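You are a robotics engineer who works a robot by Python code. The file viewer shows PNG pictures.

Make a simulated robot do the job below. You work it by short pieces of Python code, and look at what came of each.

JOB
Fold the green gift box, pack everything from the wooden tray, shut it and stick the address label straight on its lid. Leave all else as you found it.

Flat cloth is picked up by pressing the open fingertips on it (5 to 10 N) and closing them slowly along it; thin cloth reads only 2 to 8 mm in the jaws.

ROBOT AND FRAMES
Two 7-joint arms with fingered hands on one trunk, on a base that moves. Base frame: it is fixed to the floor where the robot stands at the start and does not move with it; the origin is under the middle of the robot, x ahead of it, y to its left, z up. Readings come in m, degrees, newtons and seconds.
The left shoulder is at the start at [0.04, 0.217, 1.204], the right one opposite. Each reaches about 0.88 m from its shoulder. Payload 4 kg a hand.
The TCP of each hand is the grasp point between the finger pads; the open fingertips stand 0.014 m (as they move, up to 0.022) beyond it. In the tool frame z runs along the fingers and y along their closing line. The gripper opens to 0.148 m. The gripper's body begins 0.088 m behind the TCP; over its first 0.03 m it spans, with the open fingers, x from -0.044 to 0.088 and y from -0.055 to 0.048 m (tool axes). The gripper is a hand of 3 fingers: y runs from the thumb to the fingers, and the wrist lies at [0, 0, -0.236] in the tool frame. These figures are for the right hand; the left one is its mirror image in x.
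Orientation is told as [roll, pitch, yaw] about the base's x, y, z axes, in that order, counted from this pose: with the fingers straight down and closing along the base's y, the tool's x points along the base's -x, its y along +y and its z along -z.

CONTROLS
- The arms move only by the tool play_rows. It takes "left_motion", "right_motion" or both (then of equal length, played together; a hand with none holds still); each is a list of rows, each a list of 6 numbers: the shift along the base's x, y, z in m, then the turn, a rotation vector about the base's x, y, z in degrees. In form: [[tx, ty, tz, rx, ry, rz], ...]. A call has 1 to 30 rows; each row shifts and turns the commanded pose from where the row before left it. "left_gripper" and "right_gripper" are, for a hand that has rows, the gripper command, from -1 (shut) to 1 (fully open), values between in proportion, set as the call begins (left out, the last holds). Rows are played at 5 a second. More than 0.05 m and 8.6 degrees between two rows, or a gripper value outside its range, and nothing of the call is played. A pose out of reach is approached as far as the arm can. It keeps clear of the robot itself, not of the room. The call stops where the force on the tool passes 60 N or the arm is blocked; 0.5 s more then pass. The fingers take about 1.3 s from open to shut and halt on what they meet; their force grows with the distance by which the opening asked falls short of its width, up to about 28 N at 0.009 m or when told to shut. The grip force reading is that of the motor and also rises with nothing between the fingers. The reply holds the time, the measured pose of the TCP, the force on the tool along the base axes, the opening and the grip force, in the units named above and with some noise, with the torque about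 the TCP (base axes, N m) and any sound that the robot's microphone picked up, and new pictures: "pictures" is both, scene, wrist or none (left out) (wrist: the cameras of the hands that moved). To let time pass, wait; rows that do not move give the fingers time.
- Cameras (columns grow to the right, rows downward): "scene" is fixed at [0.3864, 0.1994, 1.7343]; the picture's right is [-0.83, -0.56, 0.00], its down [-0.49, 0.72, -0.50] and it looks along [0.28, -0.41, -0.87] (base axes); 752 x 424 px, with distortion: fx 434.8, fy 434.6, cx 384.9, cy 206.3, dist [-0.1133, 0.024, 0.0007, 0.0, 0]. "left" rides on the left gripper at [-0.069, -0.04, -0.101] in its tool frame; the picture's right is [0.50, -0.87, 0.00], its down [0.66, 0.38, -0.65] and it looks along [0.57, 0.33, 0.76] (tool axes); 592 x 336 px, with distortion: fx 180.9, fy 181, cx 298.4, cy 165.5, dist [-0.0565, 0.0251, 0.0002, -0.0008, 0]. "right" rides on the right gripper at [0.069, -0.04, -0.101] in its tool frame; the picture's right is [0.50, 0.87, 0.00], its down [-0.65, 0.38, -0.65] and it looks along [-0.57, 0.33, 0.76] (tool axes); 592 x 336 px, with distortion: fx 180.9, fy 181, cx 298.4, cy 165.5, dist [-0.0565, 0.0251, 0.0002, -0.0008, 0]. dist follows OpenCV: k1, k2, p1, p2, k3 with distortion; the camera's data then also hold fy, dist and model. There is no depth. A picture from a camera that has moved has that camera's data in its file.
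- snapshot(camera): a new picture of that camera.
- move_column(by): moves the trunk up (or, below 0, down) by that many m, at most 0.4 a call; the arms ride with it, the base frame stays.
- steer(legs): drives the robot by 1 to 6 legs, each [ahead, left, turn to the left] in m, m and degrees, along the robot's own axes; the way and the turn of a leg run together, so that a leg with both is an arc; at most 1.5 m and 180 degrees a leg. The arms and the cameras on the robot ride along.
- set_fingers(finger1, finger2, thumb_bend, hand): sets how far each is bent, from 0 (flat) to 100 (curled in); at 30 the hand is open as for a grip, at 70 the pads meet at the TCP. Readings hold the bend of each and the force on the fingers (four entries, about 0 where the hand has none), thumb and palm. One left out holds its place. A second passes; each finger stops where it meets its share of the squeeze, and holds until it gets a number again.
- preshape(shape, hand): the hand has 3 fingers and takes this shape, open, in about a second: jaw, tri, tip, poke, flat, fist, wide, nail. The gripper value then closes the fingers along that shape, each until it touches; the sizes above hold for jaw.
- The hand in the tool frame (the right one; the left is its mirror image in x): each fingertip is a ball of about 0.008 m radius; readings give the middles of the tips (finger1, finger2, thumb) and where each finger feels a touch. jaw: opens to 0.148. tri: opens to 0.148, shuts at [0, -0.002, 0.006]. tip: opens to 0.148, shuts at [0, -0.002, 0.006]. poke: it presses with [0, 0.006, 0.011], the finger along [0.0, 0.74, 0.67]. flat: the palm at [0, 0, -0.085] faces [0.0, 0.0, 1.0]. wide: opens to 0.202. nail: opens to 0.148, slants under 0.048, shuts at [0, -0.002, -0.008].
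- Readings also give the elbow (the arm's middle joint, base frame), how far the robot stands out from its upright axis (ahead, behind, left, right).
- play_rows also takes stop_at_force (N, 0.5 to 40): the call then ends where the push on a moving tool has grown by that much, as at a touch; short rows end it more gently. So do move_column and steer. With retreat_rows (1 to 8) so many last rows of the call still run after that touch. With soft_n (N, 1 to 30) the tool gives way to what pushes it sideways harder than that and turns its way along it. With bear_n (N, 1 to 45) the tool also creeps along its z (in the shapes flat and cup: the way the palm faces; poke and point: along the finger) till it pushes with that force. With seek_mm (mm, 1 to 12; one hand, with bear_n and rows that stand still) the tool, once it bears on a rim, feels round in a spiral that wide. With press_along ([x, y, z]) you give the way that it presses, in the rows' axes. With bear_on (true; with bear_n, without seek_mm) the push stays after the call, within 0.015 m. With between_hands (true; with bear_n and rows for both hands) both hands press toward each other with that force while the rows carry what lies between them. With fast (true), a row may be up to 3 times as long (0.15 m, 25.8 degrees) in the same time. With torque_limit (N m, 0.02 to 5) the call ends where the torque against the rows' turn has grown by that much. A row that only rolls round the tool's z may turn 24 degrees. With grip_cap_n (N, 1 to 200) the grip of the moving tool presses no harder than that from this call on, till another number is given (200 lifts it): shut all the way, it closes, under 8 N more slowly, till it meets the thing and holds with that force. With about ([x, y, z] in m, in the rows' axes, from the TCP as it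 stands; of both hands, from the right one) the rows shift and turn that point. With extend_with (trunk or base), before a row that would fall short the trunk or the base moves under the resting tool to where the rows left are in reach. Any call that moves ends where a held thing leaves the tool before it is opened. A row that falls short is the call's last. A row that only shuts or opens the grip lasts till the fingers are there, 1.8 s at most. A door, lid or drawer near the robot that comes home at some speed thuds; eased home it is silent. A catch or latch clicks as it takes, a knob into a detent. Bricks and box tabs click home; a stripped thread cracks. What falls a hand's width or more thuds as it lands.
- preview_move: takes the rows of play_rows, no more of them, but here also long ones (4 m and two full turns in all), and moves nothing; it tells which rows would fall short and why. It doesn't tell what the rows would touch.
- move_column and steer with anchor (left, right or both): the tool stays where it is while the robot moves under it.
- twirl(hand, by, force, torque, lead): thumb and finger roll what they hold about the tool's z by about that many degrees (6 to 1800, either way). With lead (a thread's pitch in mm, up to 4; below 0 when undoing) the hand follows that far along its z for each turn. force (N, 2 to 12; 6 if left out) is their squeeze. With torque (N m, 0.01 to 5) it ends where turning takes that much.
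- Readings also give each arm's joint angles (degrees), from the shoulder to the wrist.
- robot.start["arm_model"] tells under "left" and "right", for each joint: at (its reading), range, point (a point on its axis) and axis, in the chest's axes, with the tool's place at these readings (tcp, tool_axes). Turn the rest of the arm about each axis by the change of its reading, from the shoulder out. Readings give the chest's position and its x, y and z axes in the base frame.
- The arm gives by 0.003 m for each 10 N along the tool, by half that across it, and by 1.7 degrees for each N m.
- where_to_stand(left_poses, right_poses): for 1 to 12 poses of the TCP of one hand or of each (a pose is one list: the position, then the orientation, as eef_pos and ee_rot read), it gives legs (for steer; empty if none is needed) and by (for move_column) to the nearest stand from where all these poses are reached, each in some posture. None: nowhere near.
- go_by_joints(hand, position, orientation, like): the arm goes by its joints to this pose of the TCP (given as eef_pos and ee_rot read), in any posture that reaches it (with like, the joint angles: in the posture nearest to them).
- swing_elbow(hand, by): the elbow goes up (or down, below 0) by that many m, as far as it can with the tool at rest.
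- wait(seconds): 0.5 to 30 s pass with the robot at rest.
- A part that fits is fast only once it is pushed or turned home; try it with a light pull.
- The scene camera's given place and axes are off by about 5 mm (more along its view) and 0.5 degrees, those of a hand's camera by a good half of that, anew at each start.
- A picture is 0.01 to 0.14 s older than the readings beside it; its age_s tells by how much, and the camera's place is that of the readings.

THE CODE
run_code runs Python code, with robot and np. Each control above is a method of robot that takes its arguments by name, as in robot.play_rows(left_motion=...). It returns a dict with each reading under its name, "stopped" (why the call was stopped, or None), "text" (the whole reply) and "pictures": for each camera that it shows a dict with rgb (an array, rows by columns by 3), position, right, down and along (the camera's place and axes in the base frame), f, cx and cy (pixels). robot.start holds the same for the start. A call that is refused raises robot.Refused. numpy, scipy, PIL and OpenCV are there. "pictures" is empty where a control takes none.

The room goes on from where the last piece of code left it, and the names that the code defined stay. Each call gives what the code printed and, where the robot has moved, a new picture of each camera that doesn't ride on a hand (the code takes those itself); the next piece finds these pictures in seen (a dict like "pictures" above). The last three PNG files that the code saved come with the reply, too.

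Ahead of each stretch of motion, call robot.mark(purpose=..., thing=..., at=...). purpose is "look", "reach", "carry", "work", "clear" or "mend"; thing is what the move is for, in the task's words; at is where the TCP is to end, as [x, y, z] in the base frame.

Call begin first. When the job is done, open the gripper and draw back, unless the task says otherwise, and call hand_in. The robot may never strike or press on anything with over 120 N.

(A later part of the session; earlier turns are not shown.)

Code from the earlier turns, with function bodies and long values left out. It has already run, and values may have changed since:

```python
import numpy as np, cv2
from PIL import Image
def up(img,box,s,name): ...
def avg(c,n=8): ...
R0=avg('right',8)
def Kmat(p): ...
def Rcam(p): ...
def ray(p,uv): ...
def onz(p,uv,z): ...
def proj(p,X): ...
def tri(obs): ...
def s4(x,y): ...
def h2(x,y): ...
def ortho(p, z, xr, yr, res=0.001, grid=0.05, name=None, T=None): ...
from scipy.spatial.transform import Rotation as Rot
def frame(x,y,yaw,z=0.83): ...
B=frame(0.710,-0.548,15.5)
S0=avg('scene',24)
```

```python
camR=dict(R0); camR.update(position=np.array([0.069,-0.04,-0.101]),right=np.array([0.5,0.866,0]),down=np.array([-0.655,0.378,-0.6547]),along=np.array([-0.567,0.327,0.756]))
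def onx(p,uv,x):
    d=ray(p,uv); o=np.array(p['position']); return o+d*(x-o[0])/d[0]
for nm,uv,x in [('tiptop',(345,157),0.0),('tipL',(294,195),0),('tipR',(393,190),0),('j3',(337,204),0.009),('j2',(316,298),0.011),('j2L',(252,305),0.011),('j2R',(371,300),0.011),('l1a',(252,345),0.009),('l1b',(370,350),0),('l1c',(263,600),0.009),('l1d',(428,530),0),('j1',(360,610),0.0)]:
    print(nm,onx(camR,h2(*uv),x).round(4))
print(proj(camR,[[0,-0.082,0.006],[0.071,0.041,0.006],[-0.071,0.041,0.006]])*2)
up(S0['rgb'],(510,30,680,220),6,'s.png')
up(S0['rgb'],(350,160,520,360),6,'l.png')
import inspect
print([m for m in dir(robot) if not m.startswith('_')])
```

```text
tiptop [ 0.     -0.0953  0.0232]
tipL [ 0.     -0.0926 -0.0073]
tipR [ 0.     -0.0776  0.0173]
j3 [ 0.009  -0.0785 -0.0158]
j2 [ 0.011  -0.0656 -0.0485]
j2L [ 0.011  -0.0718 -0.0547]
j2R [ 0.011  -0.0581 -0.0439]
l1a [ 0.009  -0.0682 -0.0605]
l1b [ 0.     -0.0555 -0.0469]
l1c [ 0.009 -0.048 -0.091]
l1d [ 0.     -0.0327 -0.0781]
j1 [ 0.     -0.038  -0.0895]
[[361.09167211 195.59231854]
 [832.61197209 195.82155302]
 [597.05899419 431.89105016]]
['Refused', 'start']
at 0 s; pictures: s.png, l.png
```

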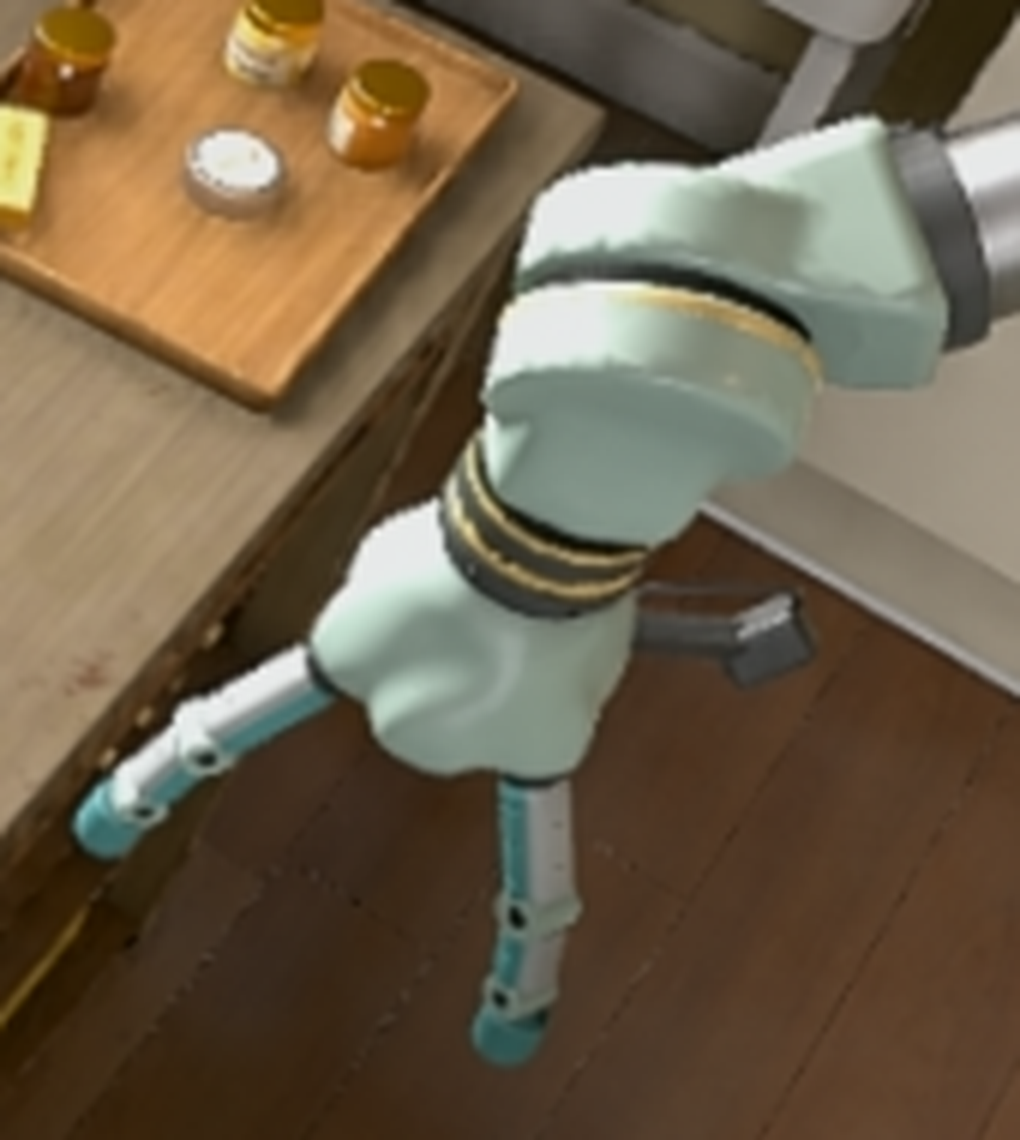

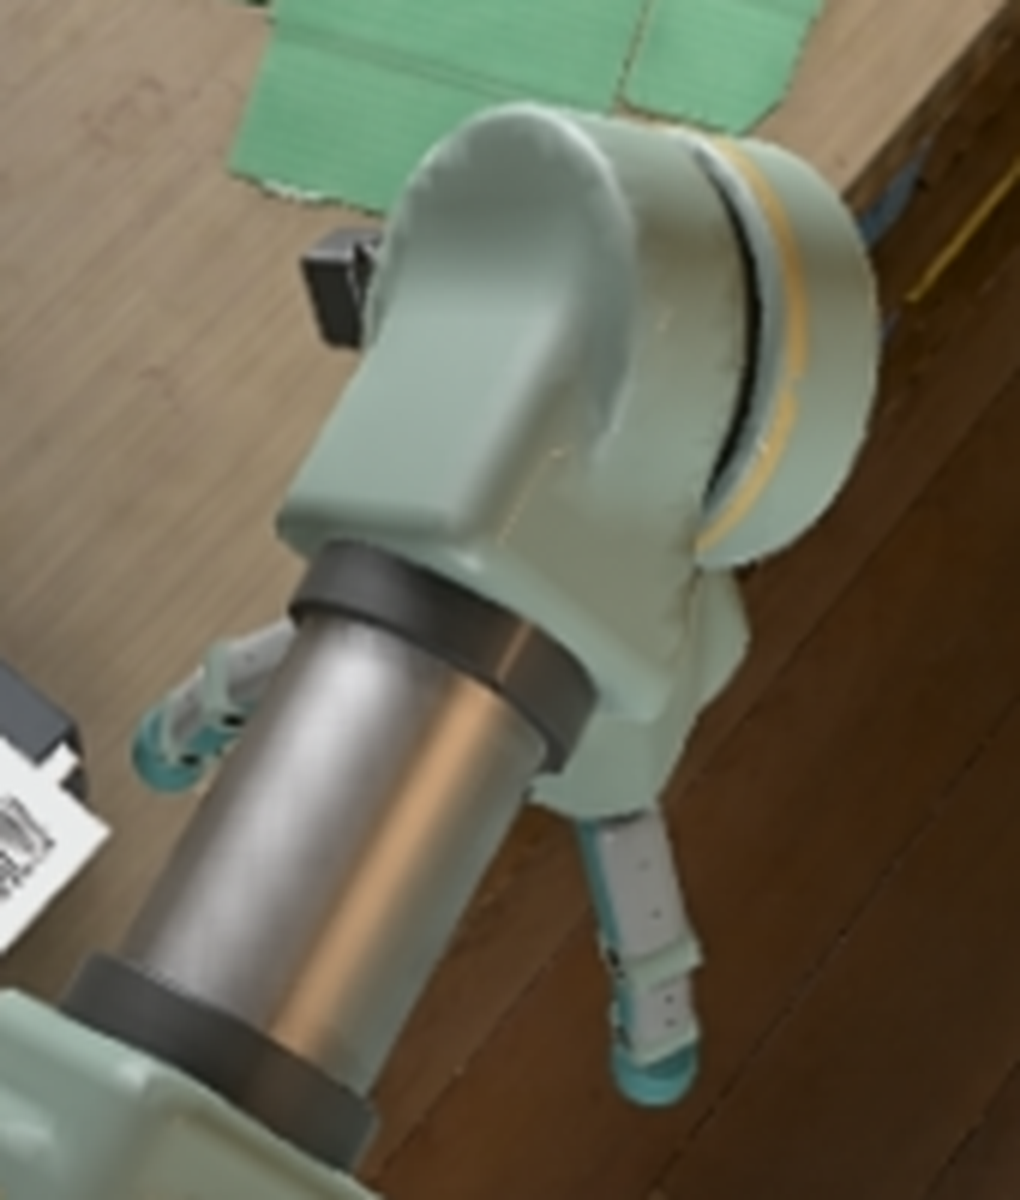

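```python
ZT=0.823
for a in [(790,757),(1283,195)]:
    print(onz(S0,s4(*a),ZT))
print(onz(S0,(216,260),ZT),onz(S0,(341,147),ZT),onz(S0,(325,367),ZT))
a=onz(S0,s4(790,757),ZT); b=onz(S0,s4(1283,195),ZT); print(np.degrees(np.arctan2(-(a-b)[0],(a-b)[1])))
Tb=frame(0.483,-0.5,-6.3,ZT)
ortho(S0,0,(-0.1,0.65),(-0.7,0.7),0.001,0.05,'o1.png',Tb)
ortho(R0,0,(-0.1,0.65),(-0.7,0.7),0.001,0.05,'o2.png',Tb);
```

```text
[ 0.49868985 -0.41584693  0.823     ]
[ 0.4105826  -1.12955202  0.823     ]
[0.92051263 0.10487244 0.823     ] [ 0.8771577 -0.3143294  0.823    ] [0.56927362 0.14636741 0.823     ]
-7.037586165155725
at 0 s; pictures: o1.png, o2.png
```

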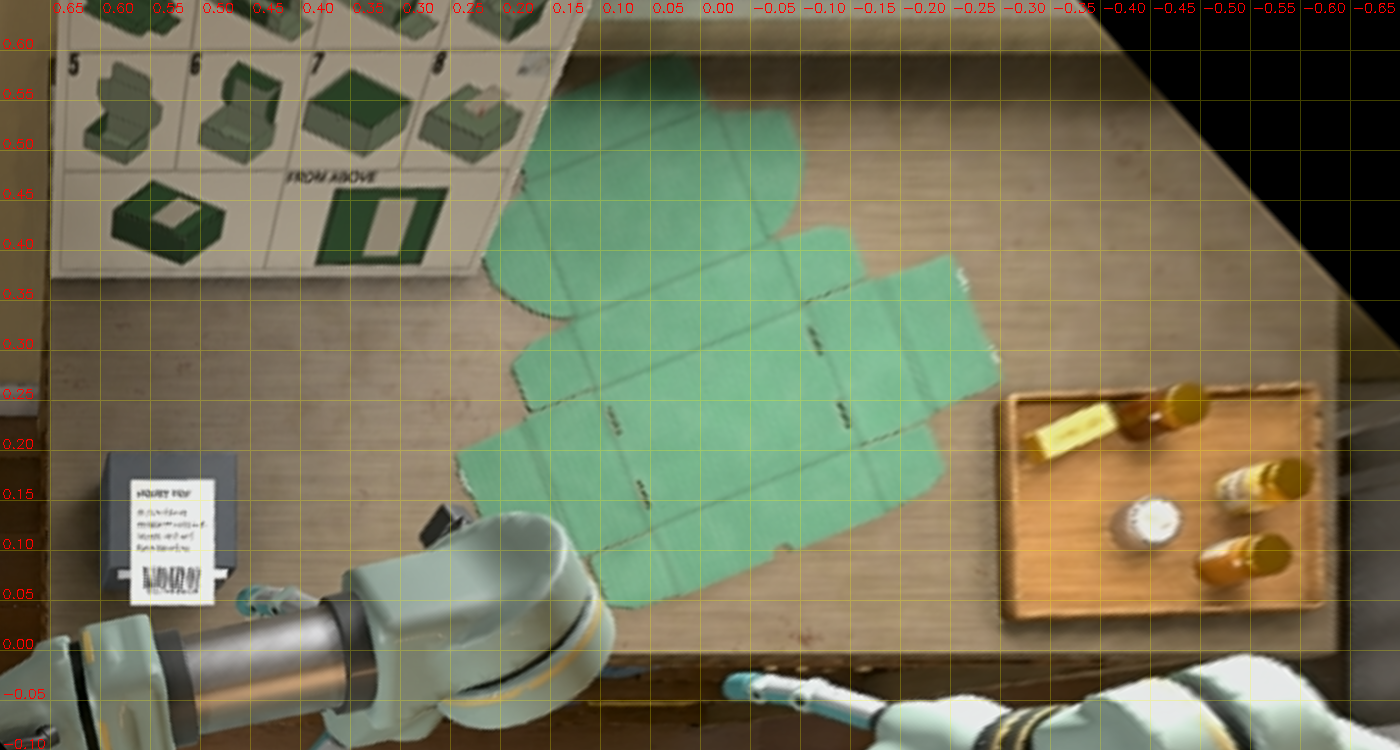

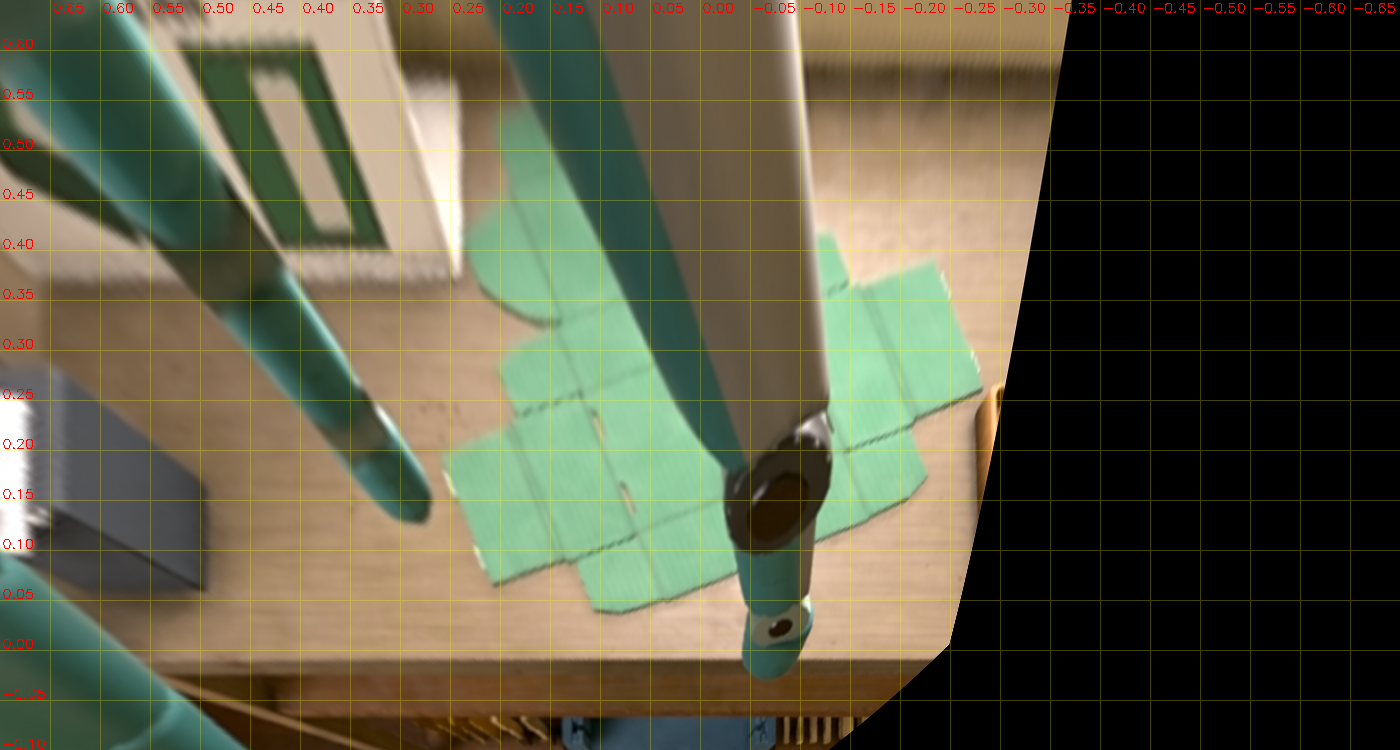

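```python
from scipy.optimize import least_squares
AM=robot.start['arm_model']
R00=np.diag([-1.,1,-1])
def rpy2R(r): return Rot.from_euler('xyz',r,degrees=True).as_matrix()@R00
def R2rpy(R): return Rot.from_matrix(R@R00.T).as_euler('xyz',degrees=True)
def rv(ax,deg): 
    ax=np.array(ax,float); return Rot.from_rotvec(ax/np.linalg.norm(ax)*np.radians(deg)).as_matrix()
def fk(h,q):
    m=AM[h]; R=np.eye(3); t=np.zeros(3); pts=[]; axs=[]
    for i in range(7):
        p=np.array(m['point'][i]); a=np.array(m['axis'][i]); a=a/np.linalg.norm(a)
        pts.append(R@p+t); axs.append(R@a)
        th=np.radians(q[i]-m['at'][i]); K=np.array([[0,-a[2],a[1]],[a[2],0,-a[0]],[-a[1],a[0],0]])
        Ri=np.eye(3)+np.sin(th)*K+(1-np.cos(th))*K@K
        t=t+R@(p-Ri@p); R=R@Ri
    return R@np.array(m['tcp'])+t, R@np.array(m['tool_axes']).T, np.array(pts), np.array(axs)
def ik(h,p,R,chest,q0,it=60,w=0.0,qref=None):
    cp,cR=chest; p=cR.T@(p-cp); R=cR.T@R
    q=np.array(q0,float); rg=np.array(AM[h]['range'])
    for k in range(it):
        x,Rx,pts,axs=fk(h,q)
        e=np.r_[p-x,0.3*Rot.from_matrix(R@Rx.T).as_rotvec()]
        J=np.vstack([np.cross(axs,x-pts).T,0.3*axs.T])
        Jp=J.T@np.linalg.inv(J@J.T+1e-4*np.eye(6))
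        mid=rg.mean(1); half=(rg[:,1]-rg[:,0])/2
        g=-((q-mid)/half)**5*0.3
        el=pts[3]; gz=np.array([np.cross(axs[i],el-pts[i])[2] if i<3 else 0 for i in range(7)])
        g=g-w*gz
        dq=Jp@e+(np.eye(7)-Jp@J)@g*(k<it-5)
        dq*=min(1,0.2/np.abs(dq).max())
        q=np.clip(q+np.degrees(dq),rg[:,0],rg[:,1])
    x,Rx,pts,axs=fk(h,q)
    return q,np.linalg.norm(p-x),np.degrees(np.linalg.norm(Rot.from_matrix(R@Rx.T).as_rotvec())),pts@cR.T+cp
st=robot.start
for h in ['left','right']:
    x,R,pts,_=fk(h,st[h+'_joint angles']); cR=np.array(st['chest axes']).T
    print(h,cR@x+st['chest position'],st[h+'_eef_pos'],R2rpy(cR@R),np.linalg.norm(pts[3]-pts[1]),np.linalg.norm(pts[5]-pts[3]))
def W(T,p): return T[:3,:3]@np.array(p,float)+T[:3,3]
# tool orientation: hand comes from azimuth az (deg; direction from TCP to wrist, 0=+u, 90=left), tilted from vertical by tilt; spin=0: thumb on the low side
def ori(T,az,tilt,spin=0):
    a=np.radians(az); t=np.radians(tilt); o=np.array([np.cos(a),np.sin(a),0])
    z=-(o*np.sin(t)+np.array([0,0,np.cos(t)])); y=-o*np.cos(t)+np.array([0,0,np.sin(t)]); x=np.cross(y,z)
    return T[:3,:3]@np.c_[x,y,z]@rv([0,0,1],spin)
for su in [-0.37,-0.42]:
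  for dz in [0,-0.08]:
    ch=(W(Tb,[su,0.03,1.2027+dz-ZT]),Tb[:3,:3]); print('stand',su,dz)
    for nm,h,p,R in [('slideR','right',(0.24,-0.18,0.01),ori(Tb,-90,0)),('wing','right',(0.26,-0.1,0.01),ori(Tb,-90,45)),('lidup','right',(0.13,-0.05,0.15),ori(Tb,-60,80)),('ear','right',(0.14,-0.11,0.035),ori(Tb,-70,55)),('flap','right',(-0.018,-0.2,-0.01),ori(Tb,-90,45)),('pinch','right',(0.05,-0.06,0.04),ori(Tb,-90,0)),('jar','right',(0.15,-0.54,0.03),ori(Tb,-90,0)),
        ('slideL','left',(0.14,0.05,0.01),ori(Tb,-90,0)),('holdL','left',(0.04,0.05,0.01),ori(Tb,160,55,180)),('pinchL','left',(0.05,0.16,0.04),ori(Tb,90,0)),('flapL','left',(-0.018,0.3,-0.01),ori(Tb,90,45)),('label','left',(0.07,0.53,0.1),ori(Tb,180,85,0))]:
        q,e,er,pts=ik(h,W(Tb,p),R,ch,st[h+'_joint angles'],w=0.1)
        print('  ',nm,q.round(0),round(e,4),round(er,1),'elbow z',pts[3,2].round(2))
```

```text
left [ 0.44822209 -0.01883332  1.08170421] [0.4522, -0.0215, 1.0801] [-0.06468983 -0.16267637 -0.0119888 ] 0.36649552521142736 0.27942272615660674
right [ 0.35157013 -0.40896071  1.01946607] [0.3552, -0.4106, 1.0168] [ 0.00919294 -0.12852811  0.07726702] 0.3664491350735332 0.27939216166528374
stand -0.37 0
   slideR [-66. 147.  38.  71. -72.  57. 108.] 0.1855 19.8 elbow z 1.31
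   wing [-66. 147.  30.  61.   2.  58.  44.] 0.2596 23.4 elbow z 1.31
   lidup [-66. 147.  31.  64.  -8. 109.   8.] 0.195 22.6 elbow z 1.31
   ear [-66. 147.  26.  71.  -4.  74.  22.] 0.1863 19.3 elbow z 1.31
   flap [-66. 132.  11. 110.  21.  28.  15.] 0.0769 8.9 elbow z 1.28
   pinch [ -66.  147.   50.  115. -108.   60.  165.] 0.1198 16.4 elbow z 1.32
   jar [-66. 136.  11.  52. -43.  61.  50.] 0.1016 9.9 elbow z 1.29
   slideL [  83.   11. -105.   81. -119.   86.  -44.] 0.0 0.0 elbow z 1.15
   holdL [ 101.  -23. -147.  137. -164.  106.  147.] 0.0835 33.0 elbow z 1.24
   pinchL [ 111.   16. -144.  114.  -98.   46. -172.] 0.0002 24.8 elbow z 1.31
   flapL [  38.   72.  -68.  106.  -81.   59. -172.] 0.0015 104.5 elbow z 1.1
   label [  97.  -23. -147.  144. -164.  131.   33.] 0.3766 75.8 elbow z 1.22
stand -0.37 -0.08
   slideR [-66. 147.  44.  70. -77.  69. 104.] 0.1258 14.6 elbow z 1.23
   wing [-66. 147.  34.  60.  -8.  63.  53.] 0.1855 17.4 elbow z 1.23
   lidup [-66. 147.  36.  64. -11. 111.  16.] 0.1332 15.8 elbow z 1.23
   ear [-66. 147.  29.  72. -10.  78.  30.] 0.1062 11.5 elbow z 1.23
   flap [-60. 124.  13. 117. -12.  28.  51.] 0.0 0.0 elbow z 1.2
   pinch [ -66.  147.   58.  116. -102.   71.  155.] 0.0647 10.6 elbow z 1.24
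   jar [-66. 134.  16.  54. -57.  72.  52.] 0.0066 0.7 elbow z 1.2
   slideL [  92.   12. -103.   85. -115.   92.  -45.] 0.0 0.0 elbow z 1.13
   holdL [ 114.  -23. -147.  144. -164.  105.  148.] 0.0762 29.0 elbow z 1.23
   pinchL [ 116.   25. -131.  117.  -96.   63. -172.] 0.0003 35.2 elbow z 1.26
   flapL [  55.   78.  -77.  114.  -77.   61. -172.] 0.0012 99.0 elbow z 1.07
   label [ 144.  130. -147.  122. -156.   16. -156.] 0.0173 2.0 elbow z 0.93
stand -0.42 0
   slideR [-66. 147.  38.  58. -66.  61.  98.] 0.2408 24.7 elbow z 1.31
   wing [-66. 147.  31.  49.  -1.  67.  43.] 0.3192 28.2 elbow z 1.31
   lidup [-66. 147.  33.  51. -12. 119.   6.] 0.2504 27.9 elbow z 1.31
   ear [-66. 147.  28.  59.  -7.  84.  21.] 0.2375 23.8 elbow z 1.31
   flap [-66. 137.  13. 101.  19.  35.  19.] 0.0933 10.1 elbow z 1.29
   pinch [ -66.  147.   49.  105. -100.   59.  153.] 0.1354 17.8 elbow z 1.32
   jar [-66. 141.  13.  37. -40.  71.  43.] 0.1831 17.1 elbow z 1.3
   slideL [  82.    7. -104.   65. -116.   87.  -56.] 0.0 0.0 elbow z 1.15
   holdL [ 101.  -19. -147.  131. -164.   96.  139.] 0.0867 29.2 elbow z 1.25
   pinchL [ 106.   20. -136.  102.  -96.   57. -172.] 0.0003 40.3 elbow z 1.28
   flapL [  41.   65.  -65.   96.  -84.   67. -172.] 0.0015 107.4 elbow z 1.08
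   label [ 117.  103. -147.  137. -164.   50.  -93.] 0.1629 61.4 elbow z 1.15
stand -0.42 -0.08
   slideR [-66. 147.  43.  56. -72.  73.  94.] 0.1877 20.4 elbow z 1.23
   wing [-66. 147.  34.  47.  -9.  73.  50.] 0.2554 23.3 elbow z 1.23
   lidup [-66. 147.  37.  50. -16. 123.  13.] 0.1965 22.1 elbow z 1.23
   ear [-66. 147.  31.  58. -14.  89.  28.] 0.1661 17.3 elbow z 1.23
   flap [-64. 130.  16. 108.  -5.  35.  45.] 0.0 0.0 elbow z 1.21
   pinch [-66. 147.  57. 105. -97.  71. 145.] 0.0837 12.6 elbow z 1.24
   jar [-66. 141.  15.  33. -49.  83.  40.] 0.1141 11.1 elbow z 1.22
   slideL [  91.    8. -103.   70. -113.   94.  -57.] 0.0 0.0 elbow z 1.12
   holdL [ 113.  -13. -147.  139. -164.   96.  134.] 0.0921 27.9 elbow z 1.24
   pinchL [ 112.   24. -127.  105.  -95.   70. -172.] 0.0003 47.0 elbow z 1.23
   flapL [  52.   71.  -69.  104.  -81.   70. -172.] 0.0012 101.1 elbow z 1.04
   label [ 155.  128. -147.  117. -158.   19. -156.] 0.0889 9.8 elbow z 0.92
at 0 s; pictures: none, as the robot has not moved
```

```python
def keyposes():
    return [('slideR','right',(0.24,-0.18,0.01),ori(Tb,-90,0)),('wing','right',(0.26,-0.1,0.01),ori(Tb,-90,45)),('lidup','right',(0.13,-0.05,0.15),ori(Tb,-60,80)),('front','right',(-0.08,0.0,-0.01),ori(Tb,-120,55)),('ear','right',(0.14,-0.11,0.035),ori(Tb,-70,55)),('flap','right',(-0.018,-0.2,-0.01),ori(Tb,-90,45)),('pinch','right',(0.05,-0.06,0.04),ori(Tb,-90,0)),('jar','right',(0.15,-0.54,0.03),ori(Tb,-90,0)),
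        ('slideL','left',(0.14,0.05,0.01),ori(Tb,90,0)),('slideL0','left',(0.14,0.05,0.01),ori(Tb,-90,0)),('holdL','left',(0.04,0.05,0.01),ori(Tb,150,55,180)),('holdL2','left',(0.04,0.05,0.01),ori(Tb,150,55,0)),('pinchL','left',(0.05,0.16,0.04),ori(Tb,90,0)),('flapL','left',(-0.018,0.3,-0.01),ori(Tb,90,45)),('label','left',(0.07,0.53,0.1),ori(Tb,180,85,0))]
def ik2(h,p,R,chest,q0,qref=None,wq=0.02,it=60):
    cp,cR=chest; p=cR.T@(p-cp); R=cR.T@R; rg=np.array(AM[h]['range'],float)
    qref=np.array(q0 if qref is None else qref,float); ww=np.array([1,1,1,0,0,0,0.])*wq+1e-4
    def f(q):
        x,Rx,pts,axs=fk(h,q); return np.r_[100*(p-x),30*Rot.from_matrix(R@Rx.T).as_rotvec(),ww*np.radians(q-qref)]
    def jac(q):
        x,Rx,pts,axs=fk(h,q); return np.vstack([-100*np.cross(axs,x-pts).T,-30*axs.T,np.diag(ww)])*np.pi/180
    s=least_squares(f,np.clip(q0,rg[:,0]+1.1,rg[:,1]-1.1),jac,bounds=(rg[:,0]+1,rg[:,1]-1),max_nfev=it)
    q=s.x; x,Rx,pts,axs=fk(h,q)
    return q,np.linalg.norm(p-x),np.degrees(np.linalg.norm(Rot.from_matrix(R@Rx.T).as_rotvec())),pts@cR.T+cp
ch=(W(Tb,[-0.38,0.03,1.2027-ZT]),Tb[:3,:3])
for nm,h,p,R in keyposes():
    out=[]
    for s6 in [1,-1]:
        best=None
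        for j5 in [-100,0,100]:
            for j7 in [-100,0,100]:
                q,e,er,pts=ik2(h,W(Tb,p),R,ch,[40,45,-35,90,j5,60*s6,j7],wq=0.1)
                c=e*100+er*0.1+np.linalg.norm(q[:3]-[40,45,-35])*0.003+(0 if q[5]*s6>0 else 10)
                if best is None or c<best[0]: best=(c,q,e,er,pts)
        out.append('%s e%.3f %.0f ez%.2f'%(best[1].round(0).astype(int),best[2],best[3],best[4][3,2]))
    print(nm,*out,sep=' | ')
```

```text
slideR | [ 56  11 -29  55 163 131  58] e0.000 0 ez1.03 | [  59   15  -39   55   85 -125  -25] e0.000 0 ez1.04
wing | [  64   13  -37   20 -127  100   52] e0.000 0 ez1.07 | [  64   13  -37   20  115 -100  -66] e0.000 0 ez1.07
lidup | [  58   17  -38   41 -117  143   30] e0.000 0 ez1.04 | [  69   23  -80   41 -163 -124  -63] e0.000 0 ez1.09
front | [ -10   29  -31  136 -163   67  145] e0.000 0 ez0.88 | [  9  45 -59 136  32 -52  28] e0.000 0 ez0.93
ear | [  50   26  -38   55 -122  121   45] e0.000 0 ez1.01 | [  50   26  -38   55  140 -121  -52] e0.000 0 ez1.01
flap | [ 20  62 -42 107 -98  71  90] e0.000 0 ez1.04 | [ 20  62 -42 107 121 -71 -51] e0.000 0 ez1.04
pinch | [ 48  20 -53 109 162 163  84] e0.000 0 ez0.98 | [  48   20  -53  109  129 -163   51] e0.000 0 ez0.98
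jar | [  58   48  -36   44 -163  114   37] e0.000 0 ez1.09 | [  57   47  -31   44   90 -117  -67] e0.000 0 ez1.08
slideL | [ 51   3 -48  78 162 144  83] e0.000 0 ez0.99 | [  51    3  -48   78   97 -144   17] e0.000 0 ez0.99
slideL0 | [ 51   3 -48  78 162 145 -97] e0.000 0 ez0.99 | [  51    3  -48   78   97 -144 -163] e0.000 0 ez0.99
holdL | [ 18  28 -59 130 153  82  18] e0.000 0 ez0.89 | [  18   28  -59  130   20  -82 -115] e0.000 0 ez0.89
holdL2 | [  18   28  -59  130  153   82 -162] e0.000 0 ez0.89 | [ 18  28 -59 130  20 -82  65] e0.000 0 ez0.89
pinchL | [  58   30  -66  111 -163  133  113] e0.000 0 ez1.04 | [  47   24  -50  111  130 -163   48] e0.000 0 ez0.98
flapL | [ 20  66 -42 103 -92  72  82] e0.000 0 ez1.05 | [ 20  66 -42 103 128 -72 -58] e0.000 0 ez1.05
label | [  9  87 -63 110  91  61 -46] e0.000 0 ez1.16 | [  9  87 -63 110 -56 -61 167] e0.000 0 ez1.16
at 0 s; pictures: none, as the robot has not moved
```

```python
def ikm(h,p,R,chest,q0,it=80):
    cp,cR=chest; p=cR.T@(p-cp); R=cR.T@R; rg=np.array(AM[h]['range'],float); mid=rg.mean(1); half=(rg[:,1]-rg[:,0])/2
    def f(q):
        x,Rx,pts,axs=fk(h,q); return np.r_[100*(p-x),30*Rot.from_matrix(R@Rx.T).as_rotvec(),0.2*((q-mid)/half)**3]
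    def jac(q):
        x,Rx,pts,axs=fk(h,q); return np.vstack([-100*np.cross(axs,x-pts).T*np.pi/180,-30*axs.T*np.pi/180,np.diag(0.6*((q-mid)/half)**2/half)])
    s=least_squares(f,np.clip(q0,rg[:,0]+1.1,rg[:,1]-1.1),jac,bounds=(rg[:,0]+1,rg[:,1]-1),max_nfev=it)
    q=s.x; x,Rx,pts,axs=fk(h,q)
    return q,np.linalg.norm(p-x),np.degrees(np.linalg.norm(Rot.from_matrix(R@Rx.T).as_rotvec())),pts@cR.T+cp
for dz in [0,0.06]:
  ch=(W(Tb,[-0.38,0.03,1.2027+dz-ZT]),Tb[:3,:3]); print(dz)
  for nm,h,p,R in keyposes():
    out=[]
    for q0 in [[60,40,-70,90,-120,100,70],[50,35,-50,90,100,-100,-30]]:
        q,e,er,pts=ikm(h,W(Tb,p),R,ch,q0)
        out.append('%s e%.3f %.0f ez%.2f'%(q.round(0).astype(int),e,er,pts[3,2]))
    print(nm,*out,sep=' | ')
```

```text
0
slideR | [  81   23 -101   55 -113   87   97] e0.000 0 ez1.15 | [  69   22  -71   55  102 -106  -26] e0.000 0 ez1.09
wing | [ 69  16 -78  21 -82  90  55] e0.000 0 ez1.08 | [  62    9  -13   20   95 -107  -65] e0.000 0 ez1.06
lidup | [ 70  24 -84  41 -66 123  30] e0.000 0 ez1.09 | [  51   13  -19   50  163 -146  -27] e0.012 4 ez1.00
front | [ -16   16  -17  136 -162   80  124] e0.000 0 ez0.86 | [  7  44 -57 136  33 -52  26] e0.000 0 ez0.93
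ear | [ 65  34 -80  55 -78  96  49] e0.000 0 ez1.07 | [  50   26  -38   55  140 -121  -52] e0.000 0 ez1.01
flap | [ 37  67 -67 107 -85  57  90] e0.000 0 ez1.08 | [ 15  59 -32 107 120 -78 -48] e0.000 0 ez1.01
pinch | [  80   28  -97  109 -133   99  142] e0.000 0 ez1.14 | [  78   28  -94  109  108 -102   24] e0.000 0 ez1.13
jar | [  79   54  -96   44 -110   90   53] e0.000 0 ez1.16 | [  63   51  -52   44  101 -108  -68] e0.000 0 ez1.11
slideL | [  81   11 -101   78 -123   90  132] e0.000 0 ez1.14 | [  72   11  -86   78  106 -105    9] e0.000 0 ez1.09
slideL0 | [  84   10 -106   78 -117   85  -46] e0.000 0 ez1.16 | [  64   10  -72   78  102 -119 -168] e0.000 0 ez1.05
holdL | [ -17  -15    1  122 -163   67  -70] e0.035 13 ez0.86 | [ 33  33 -78 130  18 -84 -96] e0.000 0 ez0.94
holdL2 | [ -17  -15    1  122 -163   67  110] e0.035 13 ez0.86 | [ 15  26 -55 130  20 -82  60] e0.000 0 ez0.88
pinchL | [  80   33  -97  111 -132   98  139] e0.000 0 ez1.14 | [  77   34  -93  111  108 -102   21] e0.000 0 ez1.13
flapL | [ 36  70 -64 103 -81  61  82] e0.000 0 ez1.09 | [ 11  59 -25 103 125 -83 -51] e0.000 0 ez1.01
label | [-23  34  28 110  80 -21 -29] e0.000 0 ez0.92 | [  6  87 -59 110  91  61 -46] e0.000 0 ez1.16
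0.06
slideR | [  75   19 -100   46 -113   82   95] e0.000 0 ez1.17 | [  63   18  -65   46   92 -100  -35] e0.000 0 ez1.12
wing | [ 65  12 -76  11 -82  87  48] e0.012 2 ez1.12 | [ 62  10 -35  11 110 -93 -78] e0.012 2 ez1.12
lidup | [ 67  14 -88  18 -78 140   8] e0.000 0 ez1.12 | [  66    6  -22    3  163 -163  -47] e0.001 0 ez1.14
front | [ -19   16  -18  125 -155   68  119] e0.000 0 ez0.92 | [  4  43 -59 125  28 -40  19] e0.000 0 ez0.98
ear | [ 61  28 -80  42 -79  98  39] e0.000 0 ez1.10 | [  48   19  -29   42  130 -124  -62] e0.000 0 ez1.05
flap | [ 33  63 -68  98 -84  54  83] e0.000 0 ez1.11 | [ 10  51 -29  98 116 -80 -54] e0.000 0 ez1.03
pinch | [  73   27  -98  105 -137   95  142] e0.000 0 ez1.16 | [  68   27  -91  105  100 -102   20] e0.000 0 ez1.14
jar | [  71   48  -93   33 -106   83   50] e0.000 0 ez1.18 | [  57   44  -38   33   87 -102  -78] e0.000 0 ez1.13
slideL | [  74    9 -102   72 -125   85  131] e0.000 0 ez1.16 | [  64   10  -83   72   97 -102    3] e0.000 0 ez1.11
slideL0 | [  77    8 -107   72 -120   81  -47] e0.000 0 ez1.17 | [  53    7  -64   75   90 -121 -171] e0.009 1 ez1.06
holdL | [ -18  -22    6  114 -163   62  -79] e0.023 9 ez0.93 | [ 28  32 -80 120   6 -72 -97] e0.000 0 ez0.98
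holdL2 | [ -18  -22    6  114 -163   62  101] e0.023 9 ez0.93 | [ 11  26 -56 120  10 -67  57] e0.000 0 ez0.93
pinchL | [  73   32  -98  107 -137   94  139] e0.000 0 ez1.16 | [  67   33  -90  107  100 -102   17] e0.000 0 ez1.14
flapL | [ 32  65 -66  95 -80  58  75] e0.000 0 ez1.12 | [  8  52 -23  95 121 -86 -57] e0.000 0 ez1.03
label | [-25  40  15 100 -18   6  57] e0.000 0 ez1.00 | [  3  78 -58 100  85  60 -43] e0.000 0 ez1.16
at 0 s; pictures: none, as the robot has not moved
```

```python
ST=dict(robot.start); LOG=[]
def upd(r,show=True,hands=('left','right')):
    global ST
    ST.update({k:v for k,v in r.items() if k!='pictures'}); LOG.append({k:v for k,v in r.items() if k!='pictures'})
    if show:
        print('t',r.get('time_s'),'stopped:',r.get('stopped'))
        for h in hands:
            if h+'_eef_pos' in r:
                p=np.array(r[h+'_eef_pos']); pt=Tb[:3,:3].T@(p-Tb[:3,3])
                print(' ',h,'tbl',pt.round(4),'rot',r[h+'_ee_rot'],'F',r[h+'_wrist_force'],'gap',r[h+'_finger_gap'],'ff',r[h+'_finger forces'],'q',np.round(r[h+'_joint angles']).astype(int))
        known=('time_s','left_','right_','trunk','robot x','stands','chest')
        for l in r['text'].split('\n'):
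            if l.strip() and not l.startswith(known): print('  >',l)
            elif 'mean' in l or 'touch' in l: print('  >',l)
    return r
def cur(h): return np.array(ST[h+'_eef_pos'],float), rpy2R(ST[h+'_ee_rot'])
def chest(): return np.array(ST['chest position']),np.array(ST['chest axes']).T
robot.mark(purpose='reach',thing='green gift box',at=[0.70,-0.70,0.95])
r=upd(robot.steer(legs=[[0.128,-0.422,-6.1]]))
print(r['robot x, y, heading'],r['stands out'])
r=upd(robot.preshape(shape='poke',hand='right'))
print(r['text'])
R1=avg('right',6); L1=avg('left',6)
up(R1['rgb'],(0,0,592,336),2,'r.png'); up(L1['rgb'],(0,0,592,336),2,'l.png')
```

```text
t 3.3 stopped: None
  left tbl [0.0696 0.0166 0.2563] rot [0.2, 0.1, -5.9] F [-0.3, -0.1, 0.5] gap 0.1479 ff [0.1, 0.0, 0.0, 0.0, 0.0, 0.1] q [ 101   10  -84   95 -120  120  -46]
  right tbl [-0.0236 -0.3746  0.1936] rot [0.3, 0.2, -5.9] F [-0.1, -0.4, -0.5] gap 0.1479 ff [0.0, 0.0, 0.0, 0.0, 0.0, 0.1] q [-18 123   3 122 -89  70 104]
[0.1067, -0.424, -5.8] [0.547, 0.276, 0.306, 0.606]
t 4.9 stopped: None
  left tbl [0.0685 0.0181 0.2575] rot [0.1, 0.1, -5.9] F [-0.4, -0.1, 0.0] gap 0.1479 ff [0.0, 0.1, 0.0, 0.0, 0.0, 0.0] q [ 101   10  -83   95 -120  120  -45]
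  right tbl [-0.0234 -0.3736  0.1941] rot [0.2, 0.1, -5.9] F [-0.5, 0.4, 0.6] gap 0.0 ff [0.0, 0.0, 0.1, 0.0, 0.0, 0.0] q [-18 123   3 122 -89  70 104]
time_s: 4.9
left_eef_pos: [0.5531, -0.4895, 1.0805]
left_ee_rot: [0.1, 0.1, -5.9]
left_wrist_force: [-0.4, -0.1, 0.0]
left_ft_torque: [0.01, -0.04, 0.02]
left_finger_gap: 0.1479
left_grasp_force: 0.0
left_shape: jaw
left_bend: [30.0, 30.0, 30.0]
left_finger forces: [0.0, 0.1, 0.0, 0.0, 0.0, 0.0]
left_fingertips: [[-0.0711, 0.0412, 0.0051], [0.0707, 0.0407, 0.0062], [0.0004, -0.0821, 0.006]]
left_joint angles: [100.9, 10.4, -83.4, 94.8, -119.8, 120.5, -45.4]
left_elbow: [0.5283, -0.2113, 1.277]
right_eef_pos: [0.4187, -0.8688, 1.0171]
right_ee_rot: [0.2, 0.1, -5.9]
right_wrist_force: [-0.5, 0.4, 0.6]
right_ft_torque: [0.0, 0.0, 0.06]
right_finger_gap: 0.0
right_grasp_force: 0.0
right_shape: poke
right_bend: [79.0, 78.0, 92.0]
right_finger forces: [0.0, 0.0, 0.1, 0.0, 0.0, 0.0]
right_fingertips: [[0.0136, 0.0088, -0.031], [-0.015, 0.0089, -0.0307], [0.0001, 0.0017, 0.006]]
right_joint angles: [-18.0, 123.1, 3.2, 122.5, -89.3, 70.2, 104.0]
right_elbow: [0.1824, -0.9541, 1.3863]
trunk travel left (down, up): [-0.375, 0.131]
robot x, y, heading: [0.1067, -0.424, -5.8]
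stands out: [0.547, 0.276, 0.308, 0.605]
chest position: [0.1108, -0.425, 1.2035]
chest axes: [[0.9947, -0.1029, -0.004], [0.1029, 0.9947, 0.0018], [0.0037, -0.0022, 1.0]]
at 5 s; pictures: scene, r.png, l.png
```

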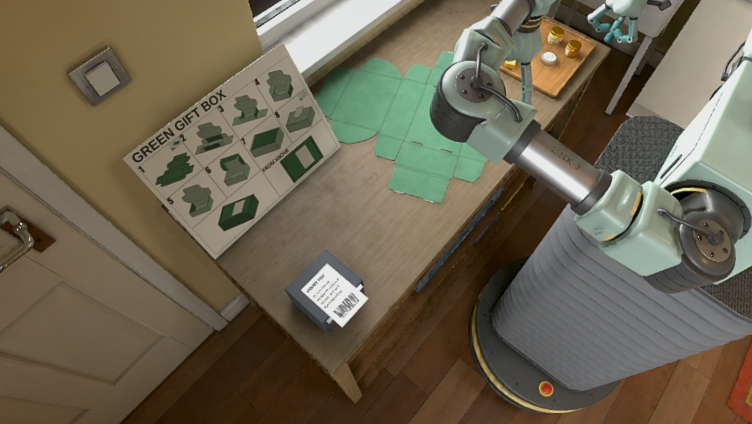

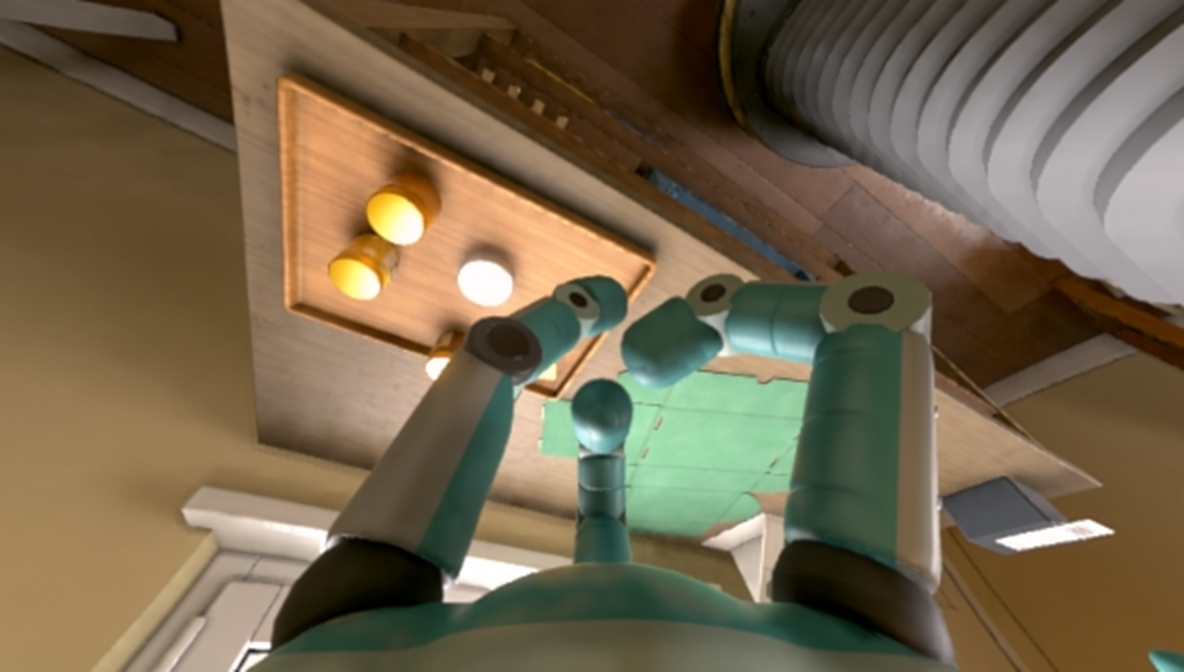

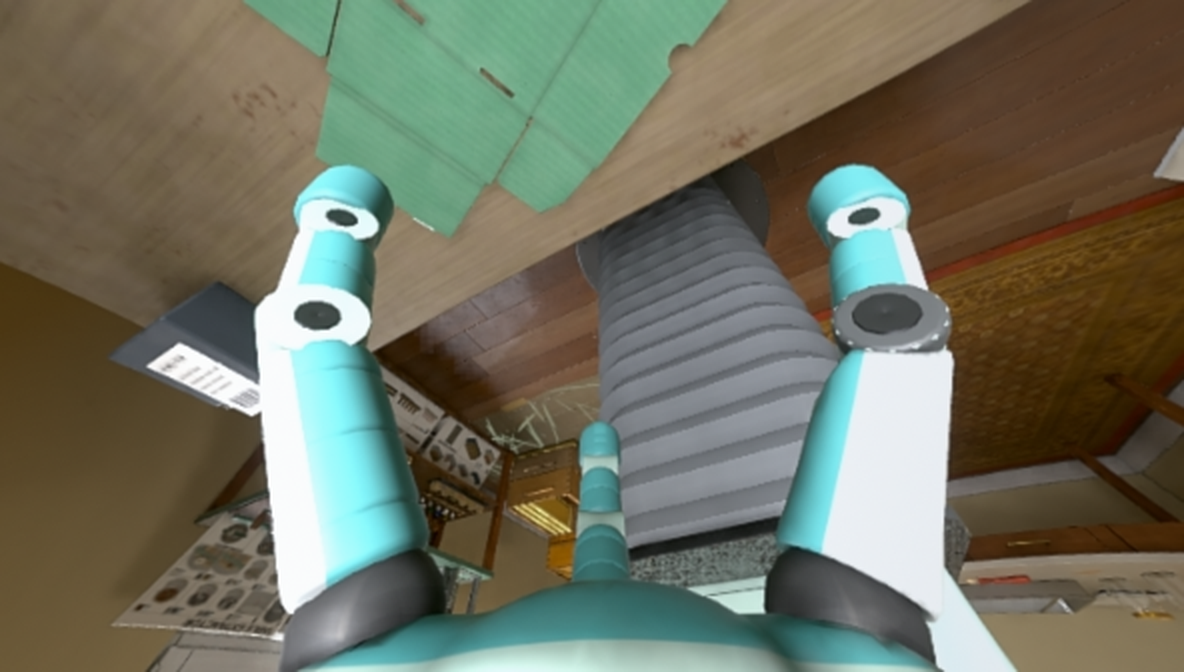

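```python
for nm,uv,x in [('j3',(578,298),0.009),('j2',(505,343),0.011)]:
    print(nm,onx(camR,h2(*uv),x).round(4))
def onplane(p,uv,n,c):
    d=ray(p,uv); o=np.array(p['position']); n=np.array(n); return o+d*(c-o@n)/(d@n)
for nm,uv,x in [('f1 j3',(712,293),0.009),('f1 j2',(871,299),0.011)]:
    X=onplane(camR,h2(*uv),[0.5,-0.866,0],x); print(nm,X@[0.866,0.5,0],X[2])
up(L1['rgb'],(110,0,380,130),5,'l.png'); up(R1['rgb'],(250,170,420,290),8,'r.png')
S1=avg('scene',8); up(S1['rgb'],(365,125,505,215),10,'s.png')
```

```text
j3 [ 0.009  -0.0123 -0.0091]
j2 [ 0.011  -0.0305 -0.0414]
f1 j3 0.0387860712345284 -0.02528333062866564
f1 j2 0.0644916166494146 -0.0479599649875516
at 5 s; pictures: l.png, r.png, s.png
```

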